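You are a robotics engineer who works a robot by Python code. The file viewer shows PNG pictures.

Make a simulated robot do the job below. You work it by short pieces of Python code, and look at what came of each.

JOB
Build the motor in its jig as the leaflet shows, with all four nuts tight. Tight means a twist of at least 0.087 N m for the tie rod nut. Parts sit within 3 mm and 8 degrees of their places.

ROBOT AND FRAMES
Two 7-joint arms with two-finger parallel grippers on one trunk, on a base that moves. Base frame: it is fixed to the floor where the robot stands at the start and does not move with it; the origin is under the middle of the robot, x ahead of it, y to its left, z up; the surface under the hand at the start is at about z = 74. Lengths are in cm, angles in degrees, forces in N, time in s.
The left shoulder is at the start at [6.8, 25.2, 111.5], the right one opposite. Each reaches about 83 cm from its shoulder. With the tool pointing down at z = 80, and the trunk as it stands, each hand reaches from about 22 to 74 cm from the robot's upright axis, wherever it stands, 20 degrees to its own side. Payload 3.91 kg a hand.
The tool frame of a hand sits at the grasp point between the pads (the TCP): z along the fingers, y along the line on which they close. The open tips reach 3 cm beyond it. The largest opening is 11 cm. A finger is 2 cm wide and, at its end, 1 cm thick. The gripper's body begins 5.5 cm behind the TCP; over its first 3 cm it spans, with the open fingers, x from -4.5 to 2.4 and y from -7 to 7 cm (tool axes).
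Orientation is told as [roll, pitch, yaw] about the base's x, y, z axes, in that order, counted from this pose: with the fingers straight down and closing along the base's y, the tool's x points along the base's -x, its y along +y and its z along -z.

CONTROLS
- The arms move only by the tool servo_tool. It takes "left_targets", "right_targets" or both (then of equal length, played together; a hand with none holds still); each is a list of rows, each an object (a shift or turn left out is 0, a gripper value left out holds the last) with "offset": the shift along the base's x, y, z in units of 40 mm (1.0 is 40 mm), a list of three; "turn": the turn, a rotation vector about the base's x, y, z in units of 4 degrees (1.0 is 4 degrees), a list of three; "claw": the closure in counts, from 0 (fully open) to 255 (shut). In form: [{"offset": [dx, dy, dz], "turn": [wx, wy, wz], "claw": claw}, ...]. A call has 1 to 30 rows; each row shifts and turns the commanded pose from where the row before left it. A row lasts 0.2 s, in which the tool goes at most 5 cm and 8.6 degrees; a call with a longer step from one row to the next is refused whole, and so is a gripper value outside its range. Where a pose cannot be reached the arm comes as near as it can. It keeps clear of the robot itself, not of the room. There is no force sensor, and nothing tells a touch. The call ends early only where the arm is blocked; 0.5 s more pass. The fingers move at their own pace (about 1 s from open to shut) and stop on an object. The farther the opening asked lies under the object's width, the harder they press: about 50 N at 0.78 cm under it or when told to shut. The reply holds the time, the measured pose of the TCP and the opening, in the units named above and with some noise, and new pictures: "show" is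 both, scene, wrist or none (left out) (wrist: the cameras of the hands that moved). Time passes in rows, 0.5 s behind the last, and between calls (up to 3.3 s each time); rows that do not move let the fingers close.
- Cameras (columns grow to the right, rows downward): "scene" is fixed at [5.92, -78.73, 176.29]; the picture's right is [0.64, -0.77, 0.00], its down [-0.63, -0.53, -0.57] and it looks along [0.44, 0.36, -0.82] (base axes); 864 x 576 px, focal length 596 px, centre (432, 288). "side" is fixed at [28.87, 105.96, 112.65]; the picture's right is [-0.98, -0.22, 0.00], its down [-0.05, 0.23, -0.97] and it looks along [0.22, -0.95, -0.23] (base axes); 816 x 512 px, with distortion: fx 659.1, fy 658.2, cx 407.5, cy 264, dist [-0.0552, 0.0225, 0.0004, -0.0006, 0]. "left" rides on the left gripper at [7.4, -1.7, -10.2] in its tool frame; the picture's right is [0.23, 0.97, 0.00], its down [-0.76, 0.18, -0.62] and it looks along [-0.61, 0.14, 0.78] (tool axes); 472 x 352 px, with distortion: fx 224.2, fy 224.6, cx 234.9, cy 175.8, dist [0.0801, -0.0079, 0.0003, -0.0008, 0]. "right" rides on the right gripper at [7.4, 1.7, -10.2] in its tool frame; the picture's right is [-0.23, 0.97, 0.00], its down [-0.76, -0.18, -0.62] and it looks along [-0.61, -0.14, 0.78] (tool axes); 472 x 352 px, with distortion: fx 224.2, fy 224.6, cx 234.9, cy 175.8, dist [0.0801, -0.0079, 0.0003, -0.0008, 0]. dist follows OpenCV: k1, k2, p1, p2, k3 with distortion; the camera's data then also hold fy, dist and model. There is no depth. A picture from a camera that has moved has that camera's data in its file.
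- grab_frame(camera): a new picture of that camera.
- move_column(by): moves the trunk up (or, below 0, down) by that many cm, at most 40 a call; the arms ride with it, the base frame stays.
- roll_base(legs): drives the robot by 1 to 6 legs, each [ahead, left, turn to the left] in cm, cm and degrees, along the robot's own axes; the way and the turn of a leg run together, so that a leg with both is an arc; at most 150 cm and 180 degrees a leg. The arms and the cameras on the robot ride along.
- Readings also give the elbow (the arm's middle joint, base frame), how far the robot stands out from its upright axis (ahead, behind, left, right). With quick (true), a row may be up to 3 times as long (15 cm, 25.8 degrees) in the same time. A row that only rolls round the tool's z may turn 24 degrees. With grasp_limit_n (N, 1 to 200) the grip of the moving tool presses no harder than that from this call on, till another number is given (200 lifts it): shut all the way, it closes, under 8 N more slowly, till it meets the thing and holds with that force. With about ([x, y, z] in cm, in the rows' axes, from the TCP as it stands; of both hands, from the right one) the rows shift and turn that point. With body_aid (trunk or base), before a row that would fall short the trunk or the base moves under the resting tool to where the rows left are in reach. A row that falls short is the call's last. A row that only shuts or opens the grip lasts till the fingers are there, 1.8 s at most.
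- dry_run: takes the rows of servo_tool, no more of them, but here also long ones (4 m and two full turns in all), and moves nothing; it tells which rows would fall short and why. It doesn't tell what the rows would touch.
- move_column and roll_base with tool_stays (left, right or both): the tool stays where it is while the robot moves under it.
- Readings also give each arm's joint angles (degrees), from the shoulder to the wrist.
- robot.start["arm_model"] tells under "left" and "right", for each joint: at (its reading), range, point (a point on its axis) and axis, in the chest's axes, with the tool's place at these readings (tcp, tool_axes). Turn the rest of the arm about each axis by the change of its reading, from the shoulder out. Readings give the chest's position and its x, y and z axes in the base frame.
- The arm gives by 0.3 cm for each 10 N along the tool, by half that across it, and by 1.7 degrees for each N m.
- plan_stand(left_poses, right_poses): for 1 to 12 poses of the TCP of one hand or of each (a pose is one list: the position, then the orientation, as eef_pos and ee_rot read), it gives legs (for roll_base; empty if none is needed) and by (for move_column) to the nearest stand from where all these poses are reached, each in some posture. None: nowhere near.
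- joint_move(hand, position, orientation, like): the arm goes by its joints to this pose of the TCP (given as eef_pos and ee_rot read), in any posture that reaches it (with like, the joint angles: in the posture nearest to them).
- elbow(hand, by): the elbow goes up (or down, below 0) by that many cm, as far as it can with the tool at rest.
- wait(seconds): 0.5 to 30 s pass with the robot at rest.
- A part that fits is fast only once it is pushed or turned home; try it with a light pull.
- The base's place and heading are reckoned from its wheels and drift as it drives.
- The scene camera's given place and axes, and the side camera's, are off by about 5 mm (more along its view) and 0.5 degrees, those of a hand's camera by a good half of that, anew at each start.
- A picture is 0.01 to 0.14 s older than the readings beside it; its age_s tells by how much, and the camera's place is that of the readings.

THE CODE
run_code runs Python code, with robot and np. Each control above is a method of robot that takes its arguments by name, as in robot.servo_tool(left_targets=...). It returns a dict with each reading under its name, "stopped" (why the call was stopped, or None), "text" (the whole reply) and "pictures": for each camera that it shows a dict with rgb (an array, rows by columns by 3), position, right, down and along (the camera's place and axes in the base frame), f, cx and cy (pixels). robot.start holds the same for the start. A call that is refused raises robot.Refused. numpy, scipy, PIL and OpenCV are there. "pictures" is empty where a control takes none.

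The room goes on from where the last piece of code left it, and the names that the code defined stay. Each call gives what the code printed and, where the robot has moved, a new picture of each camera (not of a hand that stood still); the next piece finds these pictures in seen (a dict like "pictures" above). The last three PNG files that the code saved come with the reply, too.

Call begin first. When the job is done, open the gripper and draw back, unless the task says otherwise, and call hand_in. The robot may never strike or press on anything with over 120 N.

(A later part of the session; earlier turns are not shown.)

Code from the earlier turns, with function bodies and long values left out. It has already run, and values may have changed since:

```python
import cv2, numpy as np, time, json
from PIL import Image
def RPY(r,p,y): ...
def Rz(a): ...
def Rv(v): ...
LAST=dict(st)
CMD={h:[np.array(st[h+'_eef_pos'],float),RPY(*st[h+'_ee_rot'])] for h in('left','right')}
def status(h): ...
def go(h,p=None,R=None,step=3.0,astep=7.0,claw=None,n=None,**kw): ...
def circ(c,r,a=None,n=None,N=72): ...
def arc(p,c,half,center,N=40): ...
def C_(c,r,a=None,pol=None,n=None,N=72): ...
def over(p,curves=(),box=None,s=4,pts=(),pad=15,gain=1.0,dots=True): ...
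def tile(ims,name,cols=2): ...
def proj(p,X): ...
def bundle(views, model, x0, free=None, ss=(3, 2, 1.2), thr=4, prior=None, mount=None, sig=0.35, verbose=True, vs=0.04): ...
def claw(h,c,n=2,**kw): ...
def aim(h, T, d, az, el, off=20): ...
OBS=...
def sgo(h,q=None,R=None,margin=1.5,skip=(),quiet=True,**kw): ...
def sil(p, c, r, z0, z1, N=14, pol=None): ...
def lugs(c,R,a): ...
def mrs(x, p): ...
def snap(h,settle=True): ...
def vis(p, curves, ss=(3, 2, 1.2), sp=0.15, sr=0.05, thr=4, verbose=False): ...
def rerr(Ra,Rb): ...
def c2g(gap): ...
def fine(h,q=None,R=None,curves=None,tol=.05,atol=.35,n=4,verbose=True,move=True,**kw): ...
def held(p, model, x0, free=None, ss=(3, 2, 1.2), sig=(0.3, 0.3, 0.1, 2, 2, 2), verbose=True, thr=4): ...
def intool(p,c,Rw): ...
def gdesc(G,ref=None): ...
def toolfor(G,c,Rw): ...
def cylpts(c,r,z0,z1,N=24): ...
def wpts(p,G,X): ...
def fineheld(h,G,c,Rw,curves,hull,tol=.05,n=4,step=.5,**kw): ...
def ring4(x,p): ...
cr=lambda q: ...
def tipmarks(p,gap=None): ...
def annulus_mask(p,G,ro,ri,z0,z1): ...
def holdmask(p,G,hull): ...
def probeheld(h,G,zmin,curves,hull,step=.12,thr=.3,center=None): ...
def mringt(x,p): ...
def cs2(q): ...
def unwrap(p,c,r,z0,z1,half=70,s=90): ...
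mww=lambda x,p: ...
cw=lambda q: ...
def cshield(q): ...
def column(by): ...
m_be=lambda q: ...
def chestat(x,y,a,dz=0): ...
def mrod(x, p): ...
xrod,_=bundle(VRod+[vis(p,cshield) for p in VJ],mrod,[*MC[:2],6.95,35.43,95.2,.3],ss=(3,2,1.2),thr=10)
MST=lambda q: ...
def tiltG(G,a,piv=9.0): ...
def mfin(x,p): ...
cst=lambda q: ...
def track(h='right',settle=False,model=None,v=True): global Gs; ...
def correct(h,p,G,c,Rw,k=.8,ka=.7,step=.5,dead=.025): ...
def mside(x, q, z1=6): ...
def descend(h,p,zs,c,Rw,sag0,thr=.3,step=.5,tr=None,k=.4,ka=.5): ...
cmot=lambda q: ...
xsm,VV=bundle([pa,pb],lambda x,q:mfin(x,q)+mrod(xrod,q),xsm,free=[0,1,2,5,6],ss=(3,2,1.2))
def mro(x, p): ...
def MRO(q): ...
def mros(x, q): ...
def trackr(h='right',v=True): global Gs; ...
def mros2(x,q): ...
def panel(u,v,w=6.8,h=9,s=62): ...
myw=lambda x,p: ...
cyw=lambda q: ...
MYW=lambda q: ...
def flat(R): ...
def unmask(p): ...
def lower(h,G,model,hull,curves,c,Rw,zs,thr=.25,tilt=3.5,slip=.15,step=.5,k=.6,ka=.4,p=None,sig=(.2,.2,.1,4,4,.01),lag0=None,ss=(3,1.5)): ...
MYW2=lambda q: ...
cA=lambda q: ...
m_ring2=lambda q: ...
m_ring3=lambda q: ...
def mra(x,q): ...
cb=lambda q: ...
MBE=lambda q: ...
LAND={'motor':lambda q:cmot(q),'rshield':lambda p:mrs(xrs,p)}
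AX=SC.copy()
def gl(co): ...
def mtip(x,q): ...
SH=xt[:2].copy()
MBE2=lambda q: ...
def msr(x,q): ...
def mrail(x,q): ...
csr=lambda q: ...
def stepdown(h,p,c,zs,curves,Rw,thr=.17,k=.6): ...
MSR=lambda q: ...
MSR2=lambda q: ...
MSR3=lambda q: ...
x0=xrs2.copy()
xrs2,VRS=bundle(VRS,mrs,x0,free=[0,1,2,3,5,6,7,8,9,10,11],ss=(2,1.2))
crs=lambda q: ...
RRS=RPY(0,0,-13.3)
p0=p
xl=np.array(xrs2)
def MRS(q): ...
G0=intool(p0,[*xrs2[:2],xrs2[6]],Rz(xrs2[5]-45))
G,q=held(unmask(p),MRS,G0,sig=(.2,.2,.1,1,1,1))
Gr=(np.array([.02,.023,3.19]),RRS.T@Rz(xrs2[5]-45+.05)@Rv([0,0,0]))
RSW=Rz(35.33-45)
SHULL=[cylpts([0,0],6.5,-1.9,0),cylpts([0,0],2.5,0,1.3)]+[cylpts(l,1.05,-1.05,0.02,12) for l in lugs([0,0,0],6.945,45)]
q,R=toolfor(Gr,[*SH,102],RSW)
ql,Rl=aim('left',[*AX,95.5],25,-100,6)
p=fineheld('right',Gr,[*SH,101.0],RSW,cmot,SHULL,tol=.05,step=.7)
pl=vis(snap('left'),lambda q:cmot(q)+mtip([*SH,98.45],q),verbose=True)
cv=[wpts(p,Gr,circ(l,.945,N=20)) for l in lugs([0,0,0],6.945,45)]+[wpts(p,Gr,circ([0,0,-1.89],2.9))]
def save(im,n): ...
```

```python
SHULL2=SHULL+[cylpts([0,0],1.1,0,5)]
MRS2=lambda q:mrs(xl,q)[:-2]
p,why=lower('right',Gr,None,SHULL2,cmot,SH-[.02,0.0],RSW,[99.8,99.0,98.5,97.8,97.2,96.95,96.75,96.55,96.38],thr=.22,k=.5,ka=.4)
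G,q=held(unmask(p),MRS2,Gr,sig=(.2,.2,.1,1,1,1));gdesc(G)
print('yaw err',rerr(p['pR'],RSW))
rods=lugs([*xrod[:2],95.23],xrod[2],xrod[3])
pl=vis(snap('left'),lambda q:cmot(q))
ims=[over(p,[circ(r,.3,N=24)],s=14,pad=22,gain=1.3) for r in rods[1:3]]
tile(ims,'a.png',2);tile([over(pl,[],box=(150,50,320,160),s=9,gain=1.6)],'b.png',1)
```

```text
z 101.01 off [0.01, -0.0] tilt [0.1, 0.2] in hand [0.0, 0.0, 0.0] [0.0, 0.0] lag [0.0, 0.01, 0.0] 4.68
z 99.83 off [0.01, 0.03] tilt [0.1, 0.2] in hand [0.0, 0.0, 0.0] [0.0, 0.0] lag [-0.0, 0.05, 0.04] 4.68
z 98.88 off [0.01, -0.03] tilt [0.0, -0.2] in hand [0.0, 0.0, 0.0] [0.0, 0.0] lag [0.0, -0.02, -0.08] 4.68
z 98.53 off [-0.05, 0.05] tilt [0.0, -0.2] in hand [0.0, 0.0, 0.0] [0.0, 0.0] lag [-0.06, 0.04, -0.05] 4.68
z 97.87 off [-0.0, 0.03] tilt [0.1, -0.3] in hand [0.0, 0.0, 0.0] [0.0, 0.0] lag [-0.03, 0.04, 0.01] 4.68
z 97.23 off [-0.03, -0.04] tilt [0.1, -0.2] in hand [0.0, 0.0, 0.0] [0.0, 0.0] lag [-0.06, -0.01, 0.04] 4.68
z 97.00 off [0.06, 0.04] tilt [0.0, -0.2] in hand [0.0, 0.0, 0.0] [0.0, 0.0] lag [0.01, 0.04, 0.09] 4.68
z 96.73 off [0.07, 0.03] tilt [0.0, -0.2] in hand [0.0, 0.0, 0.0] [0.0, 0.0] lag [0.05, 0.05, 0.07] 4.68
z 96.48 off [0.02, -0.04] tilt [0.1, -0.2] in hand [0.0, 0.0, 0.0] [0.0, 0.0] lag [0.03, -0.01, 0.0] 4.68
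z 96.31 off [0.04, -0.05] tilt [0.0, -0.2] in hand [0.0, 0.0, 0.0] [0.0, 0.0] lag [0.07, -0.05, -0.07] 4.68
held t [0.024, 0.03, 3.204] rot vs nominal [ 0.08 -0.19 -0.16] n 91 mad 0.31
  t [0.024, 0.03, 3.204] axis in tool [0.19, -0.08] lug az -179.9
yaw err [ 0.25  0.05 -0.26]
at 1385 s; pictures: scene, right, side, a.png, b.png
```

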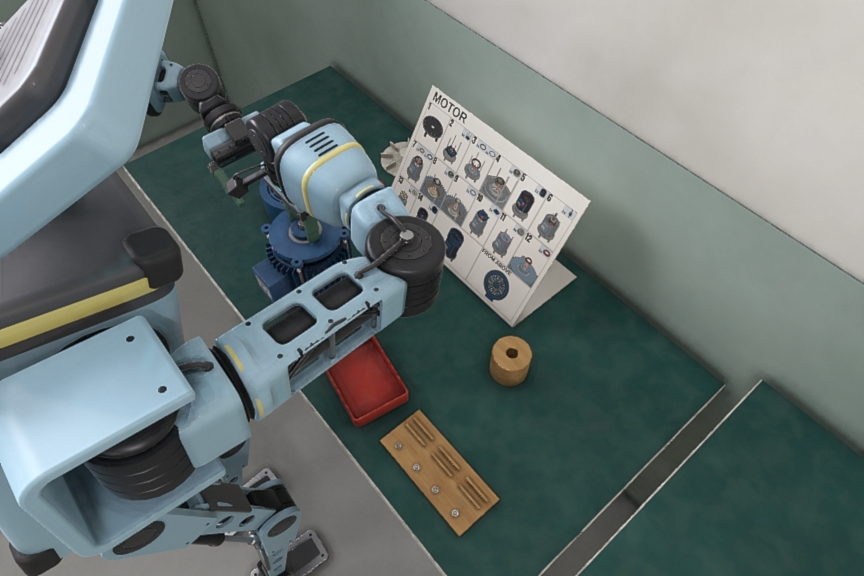

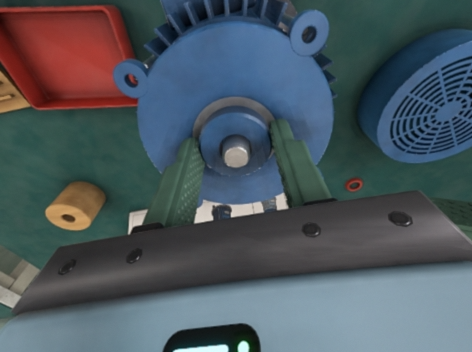

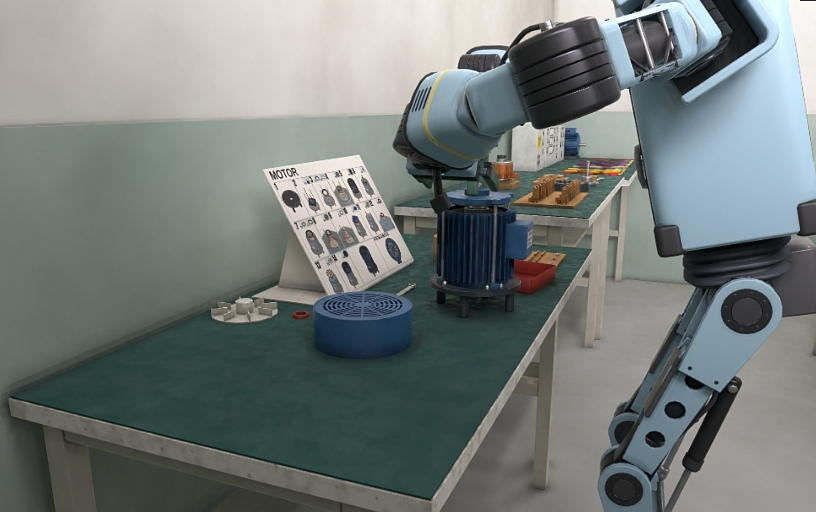

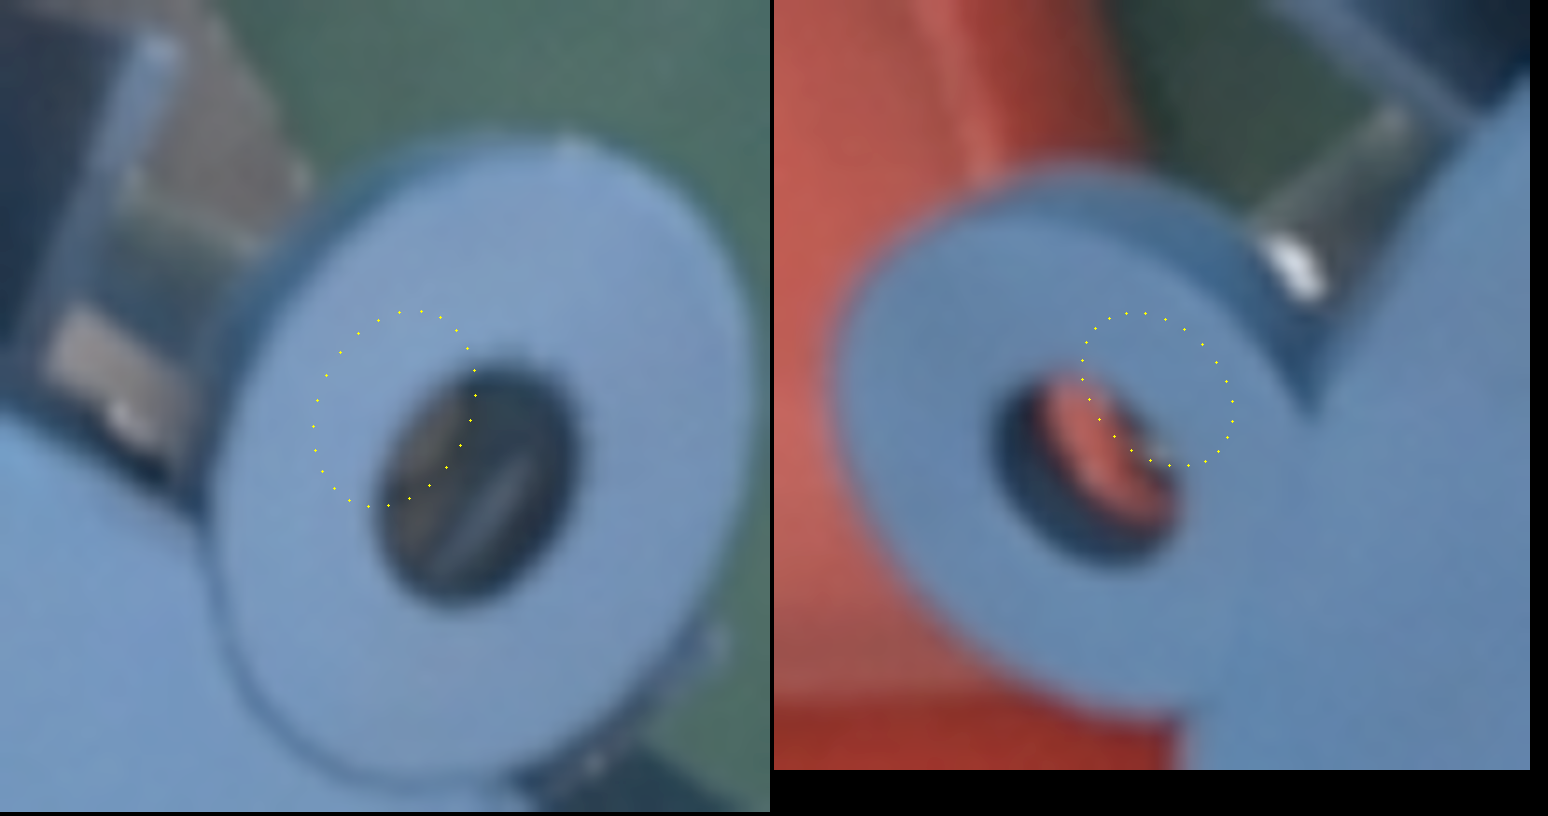

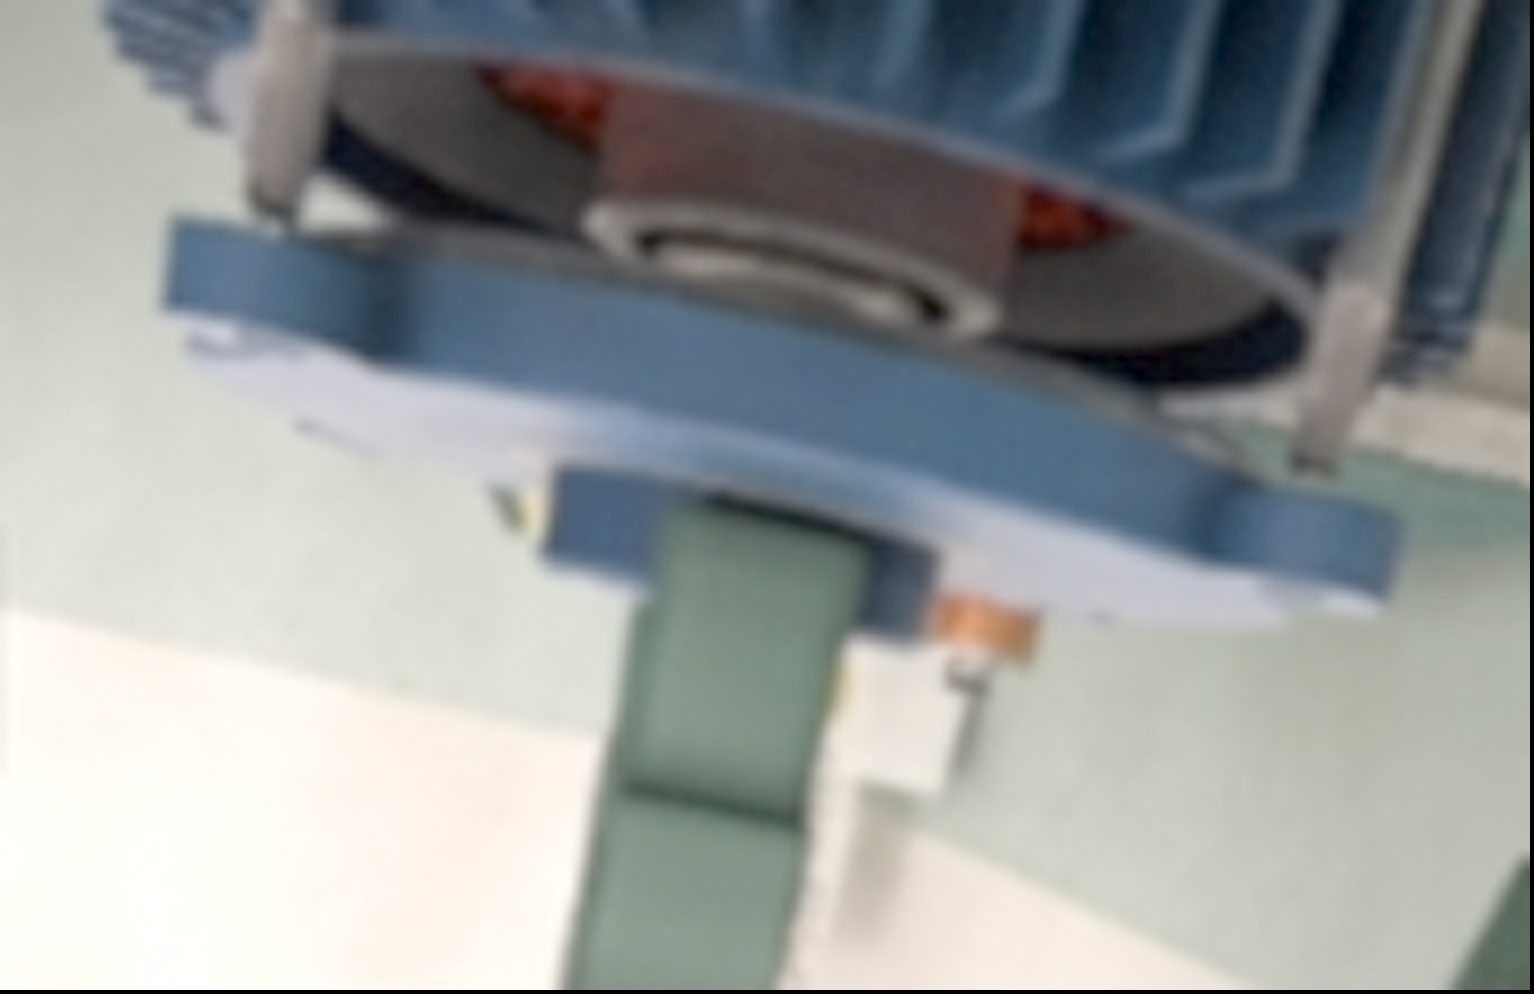

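```python
p,why=lower('right',Gr,None,SHULL2,cmot,np.array([43.48,-18.57]),RSW,[96.3,96.1,95.9,95.7,95.5,95.3,95.1,94.9,94.7,94.5,94.35,94.2],thr=.25,k=.6,ka=.6)
print('yaw err',rerr(p['pR'],RSW))
pl=vis(snap('left'),lambda q:mrod(xrod,q)+cmot(q)[1:])
tile([over(p,[],box=(100,0,370,200),s=4,gain=1.2)],'a.png',1);tile([over(pl,[],box=(150,30,320,140),s=9,gain=1.6)],'b.png',1)
```

```text
z 96.32 off [0.07, -0.06] tilt [0.0, -0.2] in hand [0.0, 0.0, 0.0] [0.0, 0.0] lag [0.06, -0.05, -0.06] 4.68
z 96.31 off [0.02, -0.0] tilt [0.2, 0.2] in hand [0.0, 0.0, 0.0] [0.0, 0.0] lag [0.06, -0.01, -0.05] 4.68
z 96.09 off [-0.0, -0.03] tilt [0.2, 0.2] in hand [0.0, 0.0, 0.0] [0.0, 0.0] lag [0.06, -0.03, -0.06] 4.68
z 95.88 off [-0.04, 0.04] tilt [0.1, 0.2] in hand [0.0, 0.0, 0.0] [0.0, 0.0] lag [0.02, 0.03, -0.08] 4.68
z 95.74 off [0.04, -0.05] tilt [0.1, 0.2] in hand [0.0, 0.0, 0.0] [0.0, 0.0] lag [0.07, -0.03, -0.04] 4.68
z 95.39 off [0.02, 0.03] tilt [-0.2, -0.1] in hand [0.0, 0.0, 0.0] [0.0, 0.0] lag [0.06, 0.0, -0.15] 4.68
z 95.39 off [0.02, 0.04] tilt [-0.2, -0.1] in hand [0.0, 0.0, 0.0] [0.0, 0.0] lag [0.07, 0.03, -0.06] 4.68
z 95.04 off [-0.04, -0.03] tilt [-0.2, -0.1] in hand [0.0, 0.0, 0.0] [0.0, 0.0] lag [0.01, -0.02, -0.11] 4.68
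z 94.97 off [-0.02, -0.04] tilt [-0.2, -0.1] in hand [0.0, 0.0, 0.0] [0.0, 0.0] lag [0.01, -0.05, -0.04] 4.68
z 94.73 off [-0.01, -0.02] tilt [0.1, 0.1] in hand [0.0, 0.0, 0.0] [0.0, 0.0] lag [0.02, -0.04, -0.02] 4.68
z 94.65 off [-0.0, -0.02] tilt [0.1, 0.2] in hand [0.0, 0.0, 0.0] [0.0, 0.0] lag [0.02, -0.05, 0.13] 4.68
z 94.64 off [-0.0, -0.0] tilt [0.1, 0.1] in hand [0.0, 0.0, 0.0] [0.0, 0.0] lag [0.03, -0.04, 0.41] 4.68
CONTACT
yaw err [-0.14  0.09  0.04]
at 1397 s; pictures: scene, right, side, a.png, b.png
```

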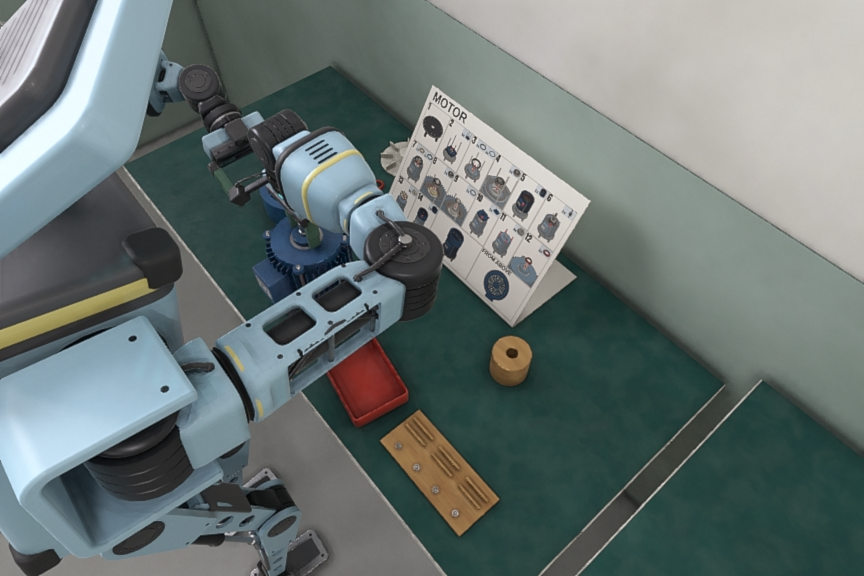

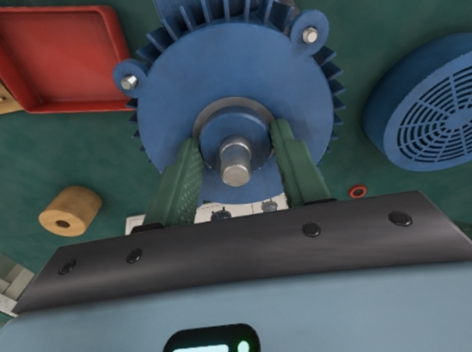

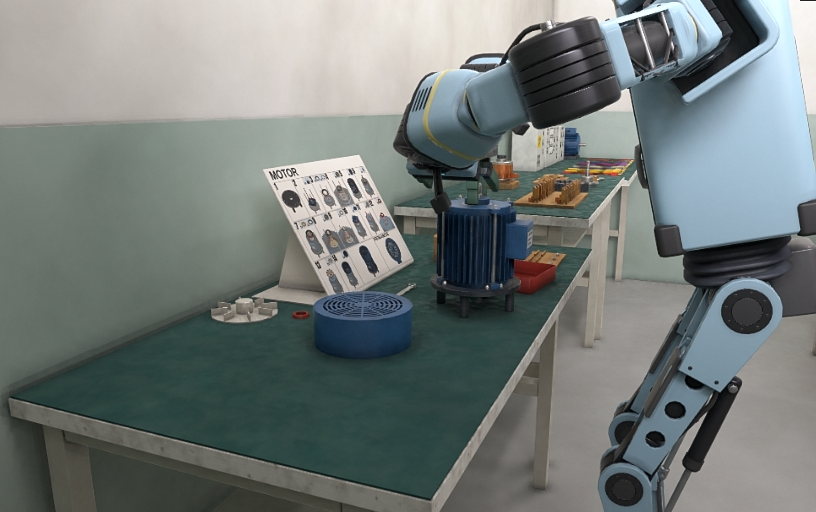

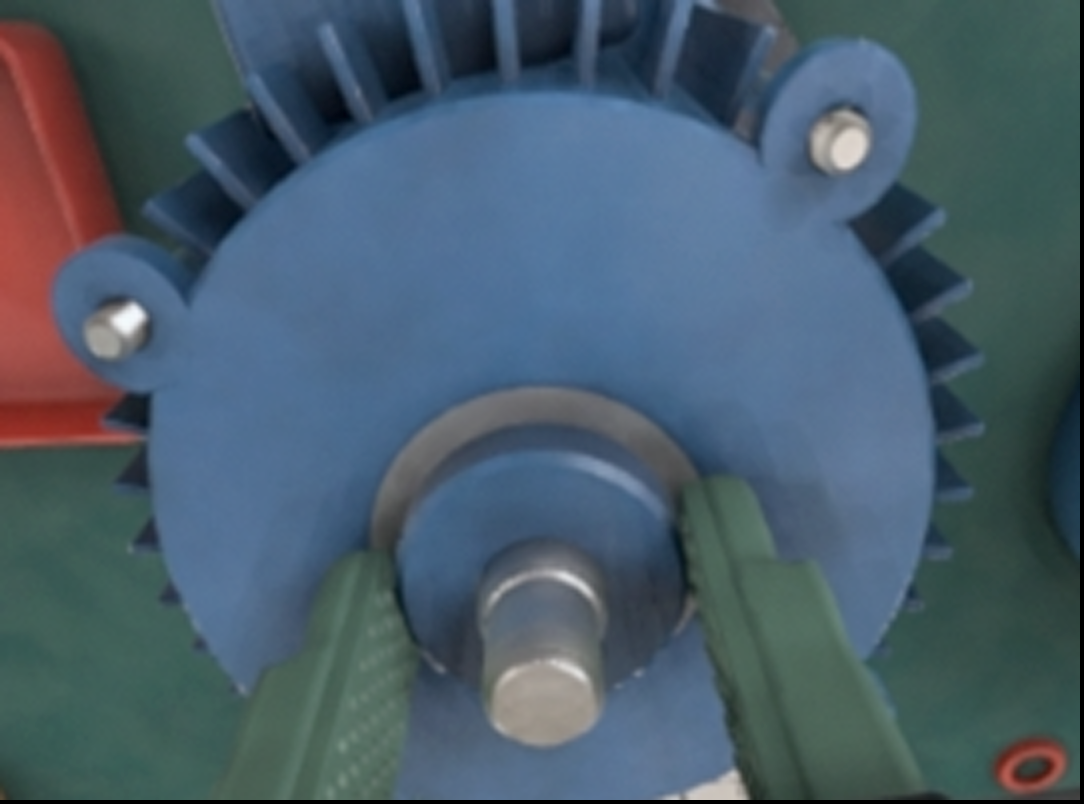

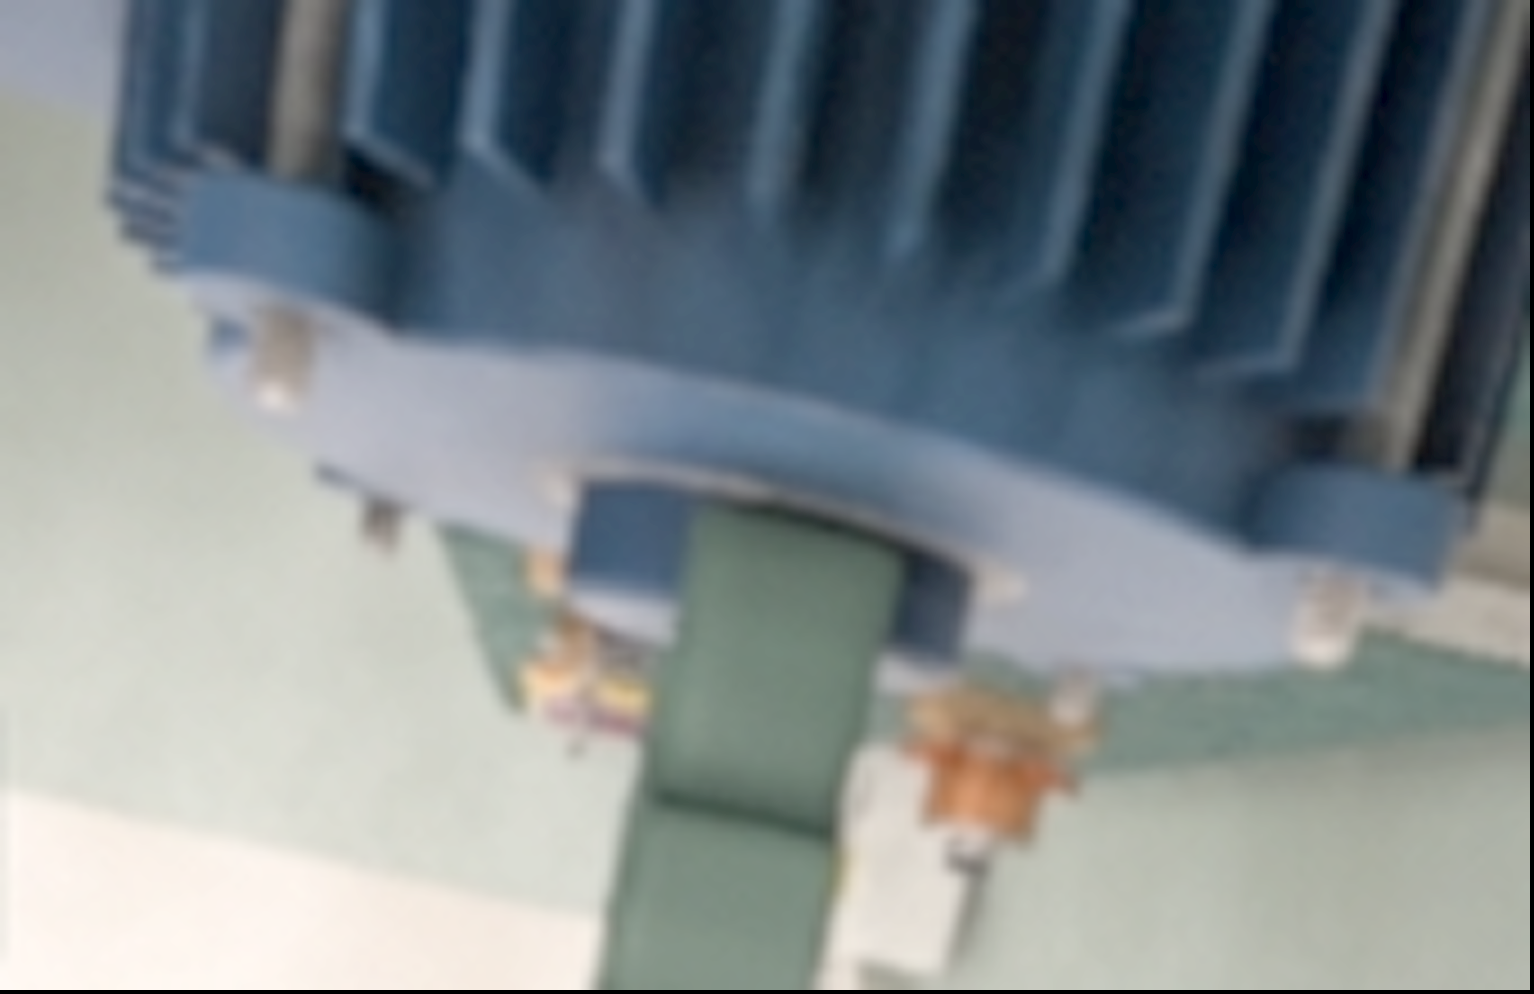

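```python
go('right',CMD['right'][0]-[0,0,.35],quiet=True);status('right')
go('right',CMD['right'][0]+[0,0,.8],quiet=True);print(claw('right',c2g(6.0)))
ql,Rl=aim('left',[*AX,95],30,-100,14);sgo('left',ql,Rl)
go('right',[*AX,100.5],quiet=True,step=1);VM=[snap('right')]
claw('right',0)
for q,R in [([*AX,103],[0,0,-10]),([*AX,103],[0,0,35]),([*AX,102.5],[0,0,80]),([*AX,103],[0,0,-55])]:
    sgo('right',q,R,margin=.8,skip=('mshaft',));VM.append(snap('right'))
def cfin(q): return mfin(xsm,q)[1:]
def mtop(x,q):
    # x,y,zlug,ang,zrod,rodx,rody,rodR,rodang
    xx=np.array(xl);xx[:2]=x[:2];xx[[2,6,9]]+=x[2];xx[5]=x[3];m_=mrs(xx,q)
    o=m_[:4]+m_[4:12:2]
    for l in lugs([x[5],x[6],x[4]],x[7],x[8]): o+=[C_(l-[0,0,.04],.3,arc(q,l,80,180,12),pol=[-.7,-.6,-.3])]+sil(q,l,.3,x[2]+.1,x[4]-.1,4,pol=[-.7,-.6,-.3])
    return o
xtp,VM=bundle(VM,lambda x,q:mtop(x,q)+cfin(q),[*AX,94.64,35.33,95.23,*xrod[:4]],ss=(3,2,1.2))
tile([over(p,mtop(xtp,p),box=(120,0,360,200),s=4) for p in VM[:4]],'a.png',2)
```

```text
right pos [ 43.55 -18.68  97.77] rpy [-0.1  0.  -9.8] gap 4.68 err [ 0.08 -0.13  0.71] [-0.12 -0.16  0.28] J [95.7, 1.1, -91.4, 93.7, 81.1, -89.2, 92.5] t 1397.8
5.98
fit [43.463, -18.529, 94.623, 35.195, 95.157, 43.472, -18.602, 6.96, 35.318] 
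 sd [0.003, 0.003, 0.008, 0.027, 0.013, 0.005, 0.004, 0.005, 0.03] n [297, 359, 335, 327, 314] mad px 0.263 view corr [0.051, 0.038, 0.036, 0.007, 0.009, 0.016]
at 1413 s; pictures: scene, right, left, side, a.png
```

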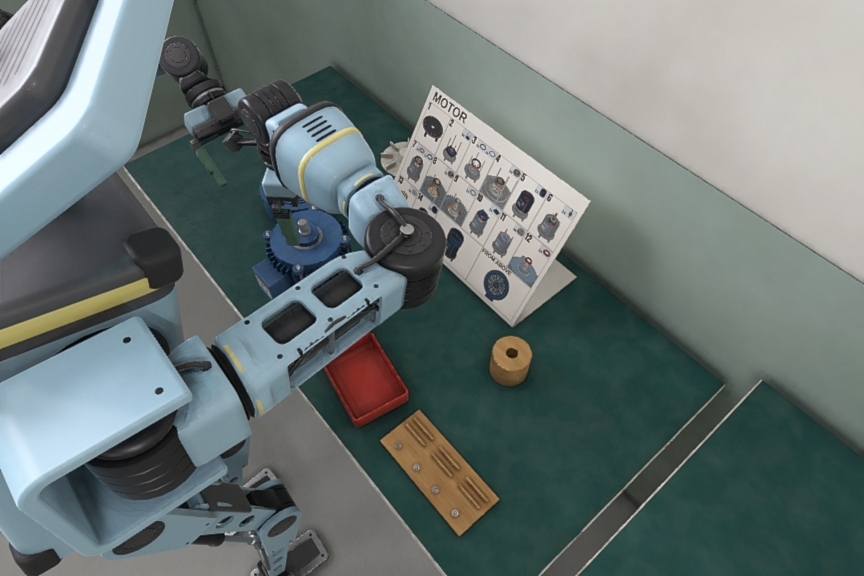

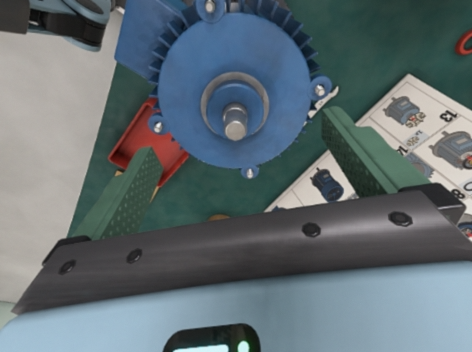

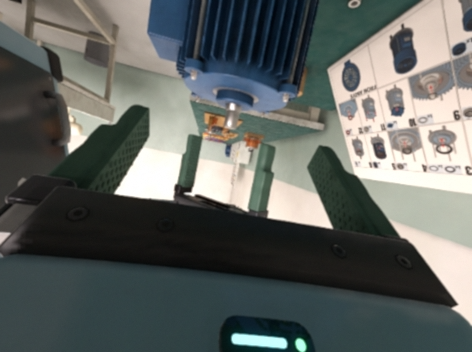

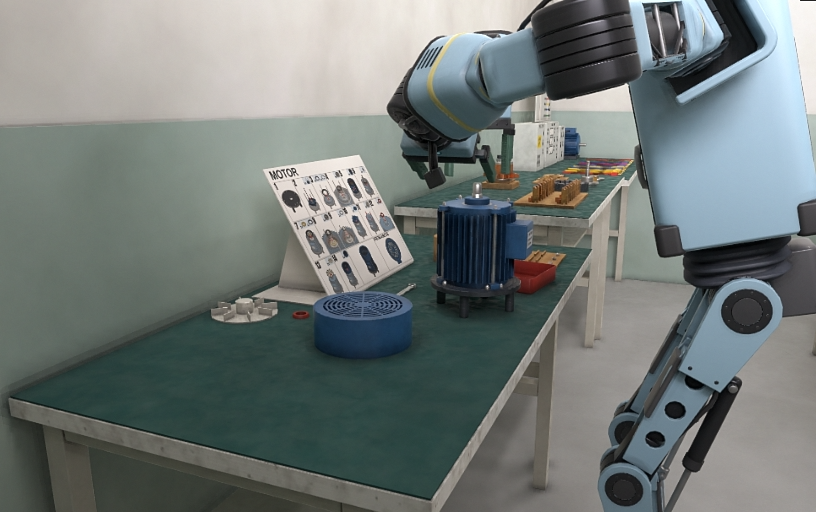

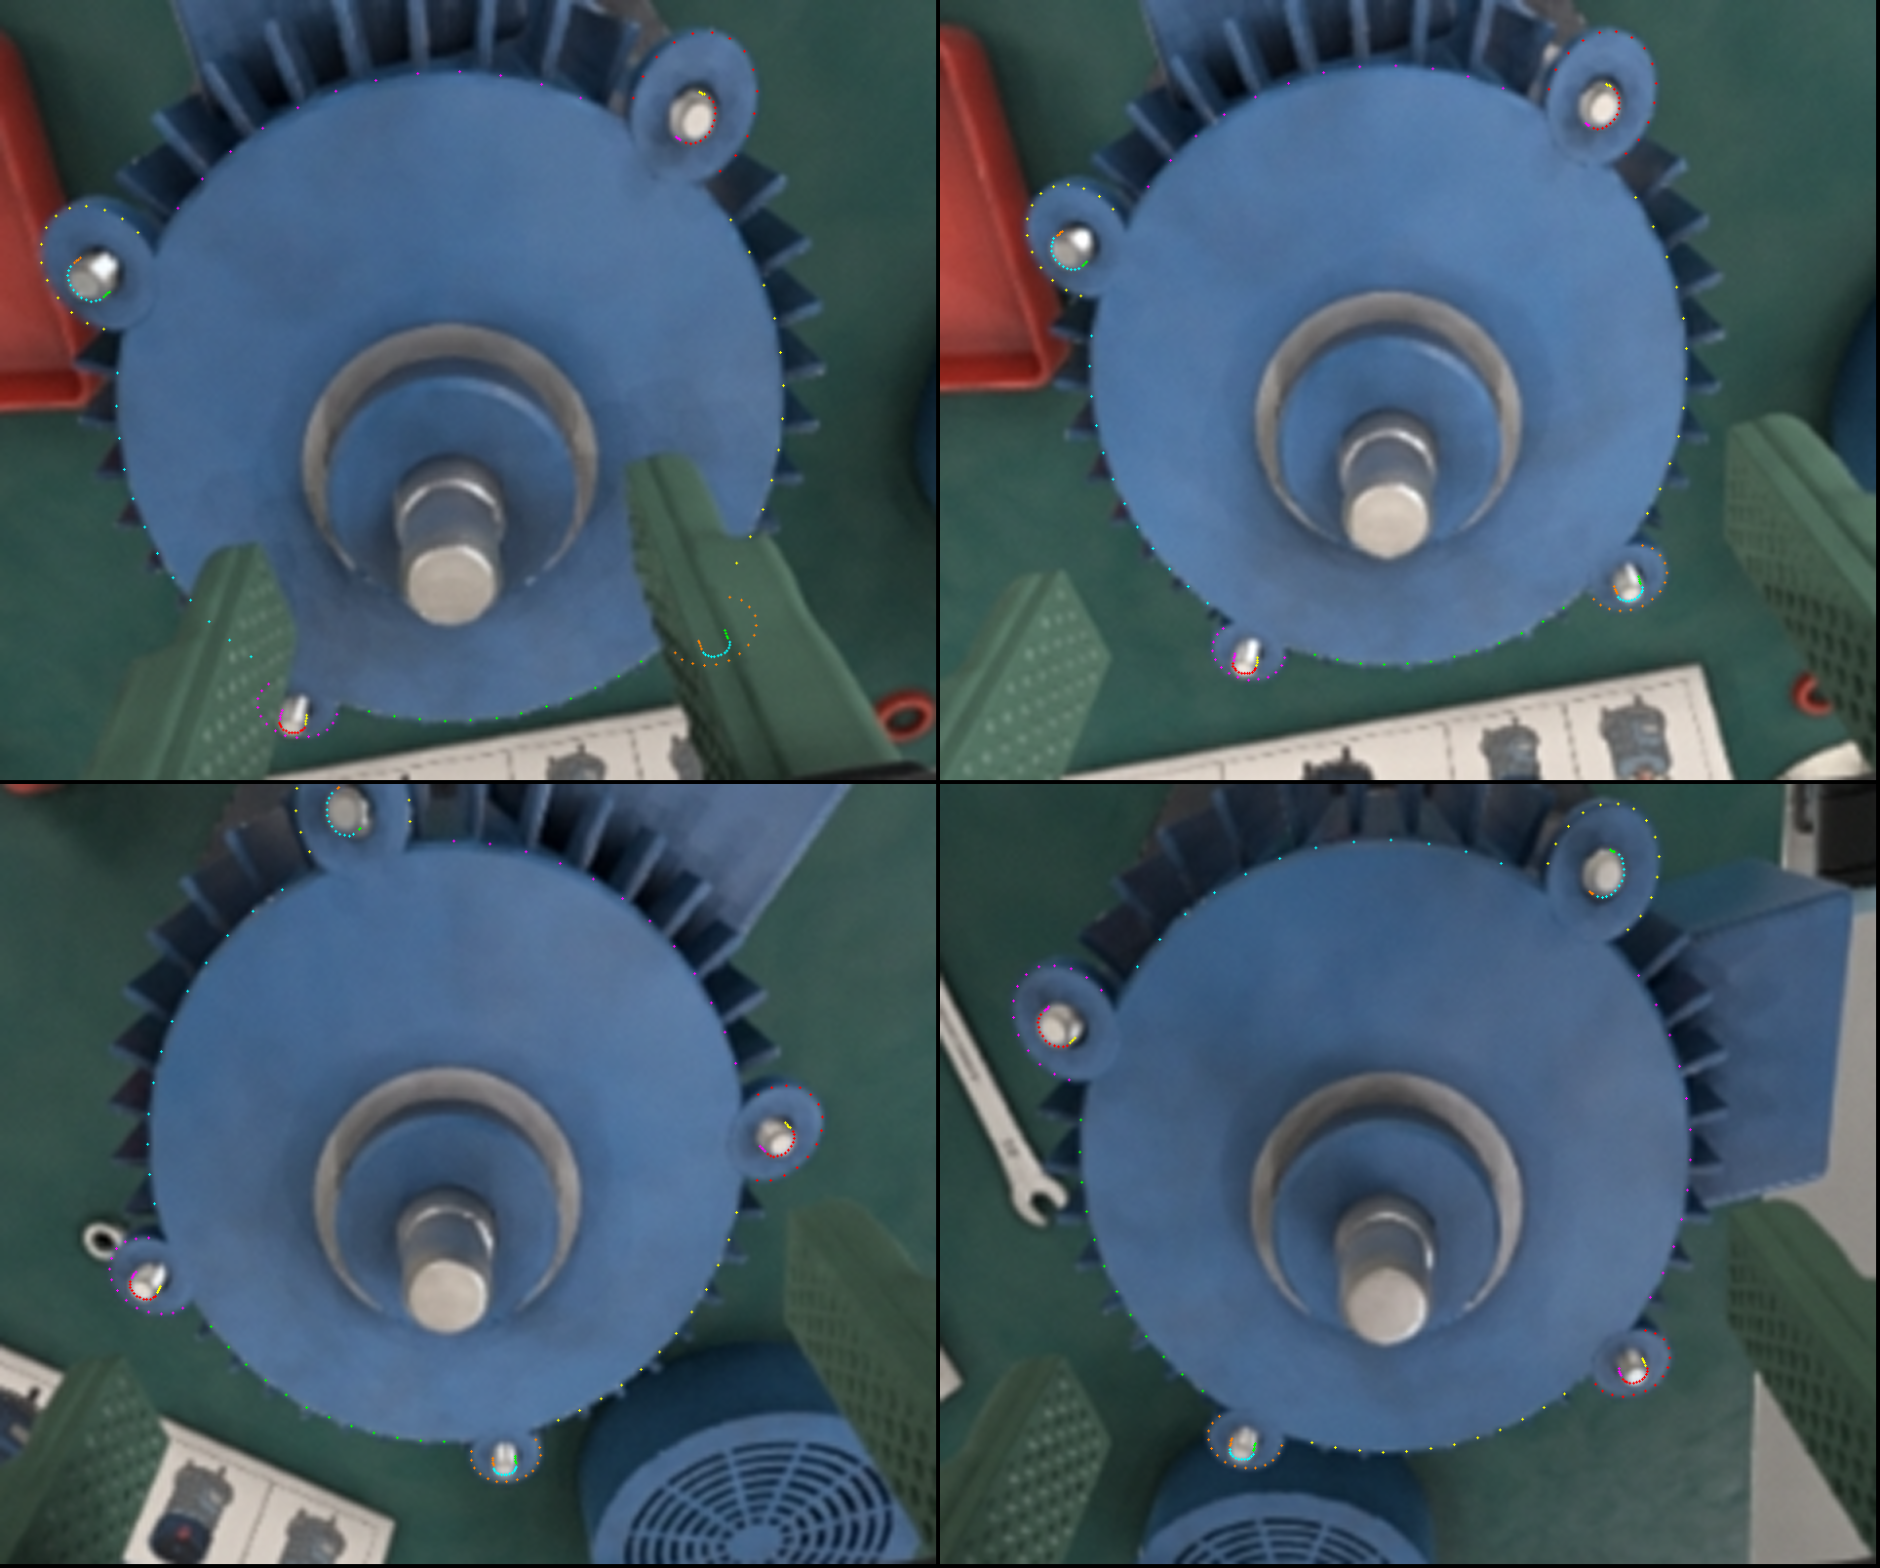

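```python
OBS['motor']=('c',AX[0],AX[1],7.9,94.7)
claw('right',c2g(5))
sgo('right',[42,-36,103],[0,0,-10]);sgo('right',[33,-55,92],[0,0,-10])
NUT0=np.array([(30.0,-51.3),(29.2,-56.2),(28.3,-61.1),(27.5,-66.0)])
VN=[]
for q,R in [([29,-63,82],[0,0,-10]),([29.5,-55,82],[0,0,-10]),([30,-53,80.5],[0,0,50]),([28.5,-60,81],[0,0,80]),([28.5,-63,81],[0,-25,-20])]:
    try: sgo('right',q,R)
    except RuntimeError as e: print(e);continue
    VN.append(snap('right'));print(LAST['right_joint angles'])
tile([over(p,[],pts=[np.array([*n,75.1])],s=10,pad=18) if 20<proj(p,np.array([*n,75.1])).ravel()[0]<450 and 5<proj(p,np.array([*n,75.1])).ravel()[1]<200 else np.zeros((360,360,3),np.uint8) for n in NUT0 for p in VN],'a.png',len(VN))
```

```text
Traceback (most recent call last):
  File "code156", line 3, in <module>
    sgo('right',[42,-36,103],[0,0,-10]);sgo('right',[33,-55,92],[0,0,-10])
    ~~~^^^^^^^^^^^^^^^^^^^^^^^^^^^^^^^^
  File "code27", line 44, in sgo
    if c[0]<margin: raise RuntimeError('too near %s'%(c,))
                    ^^^^^^^^^^^^^^^^^^^^^^^^^^^^^^^^^^^^^^
RuntimeError: too near (1.4, 'mshaft')
at 1415 s; pictures: scene, right, side
```

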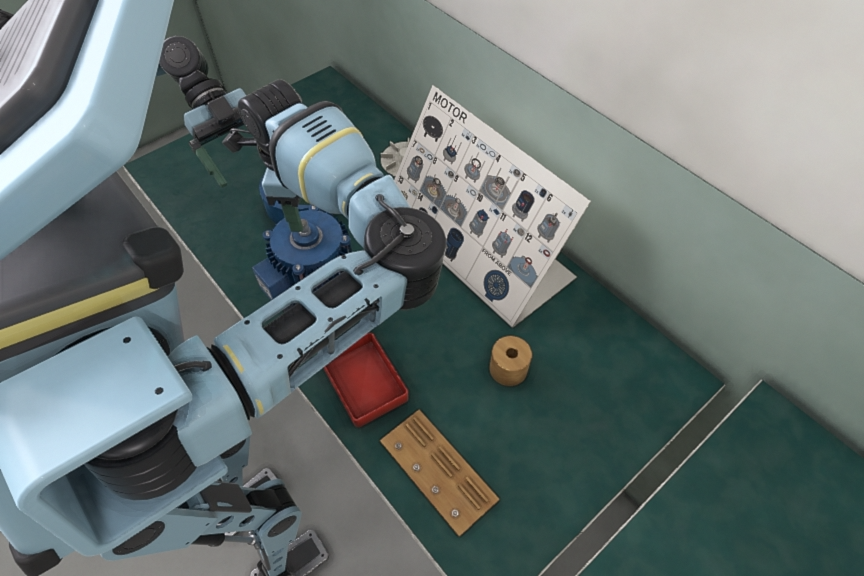

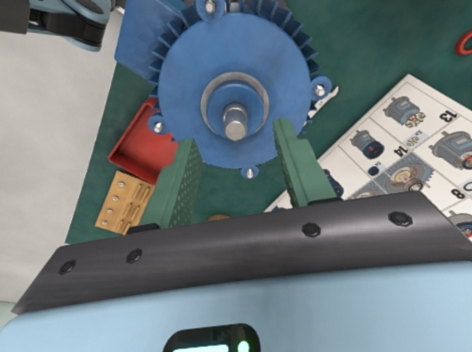

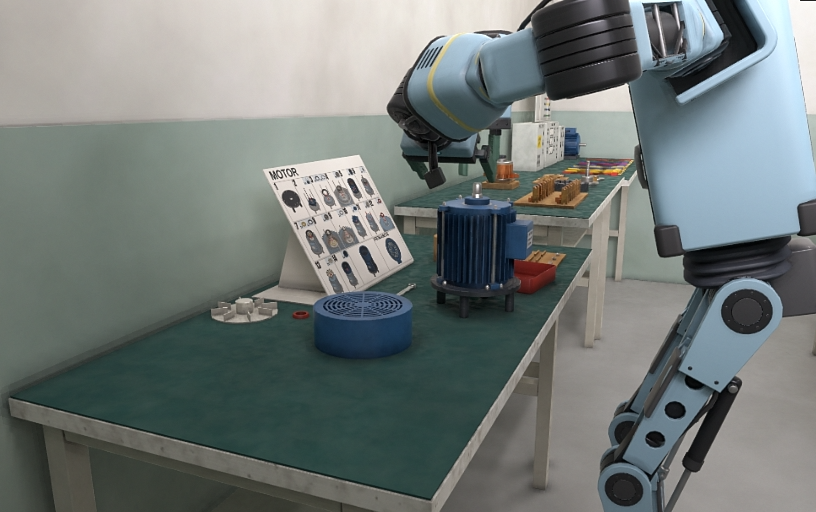

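```python
sgo('right',[*AX,104]);sgo('right',[42,-36,104],[0,0,-10]);sgo('right',[34,-58,92],[0,0,-10])
NUT0=np.array([(30.0,-51.3),(29.2,-56.2),(28.3,-61.1),(27.5,-66.0)])
VN=[]
for q,R in [([29,-63,82],[0,0,-10]),([29.5,-55,82],[0,0,-10]),([30,-53,80.5],[0,0,50]),([28.5,-60,81],[0,0,80]),([28.5,-63,81],[0,-25,-20])]:
    try: sgo('right',q,R)
    except RuntimeError as e: print(e);continue
    VN.append(snap('right'));print(LAST['right_joint angles'])
tile([over(p,[],pts=[np.array([*n,75.1])],s=10,pad=18) if 20<proj(p,np.array([*n,75.1])).ravel()[0]<450 and 5<proj(p,np.array([*n,75.1])).ravel()[1]<200 else np.zeros((360,360,3),np.uint8) for n in NUT0 for p in VN],'a.png',len(VN))
```

```text
[73.1, 76.3, -98.1, 118.6, 62.3, -60.5, 50.1]
[74.0, 67.0, -100.0, 124.7, 56.1, -66.8, 65.9]
[78.5, 61.9, -107.5, 122.7, 55.0, -64.6, 10.5]
[84.3, 72.1, -113.3, 121.2, 58.8, -58.5, -30.9]
[66.9, 80.3, -105.2, 127.7, 16.6, -52.0, 90.0]
at 1432 s; pictures: scene, right, side, a.png
```

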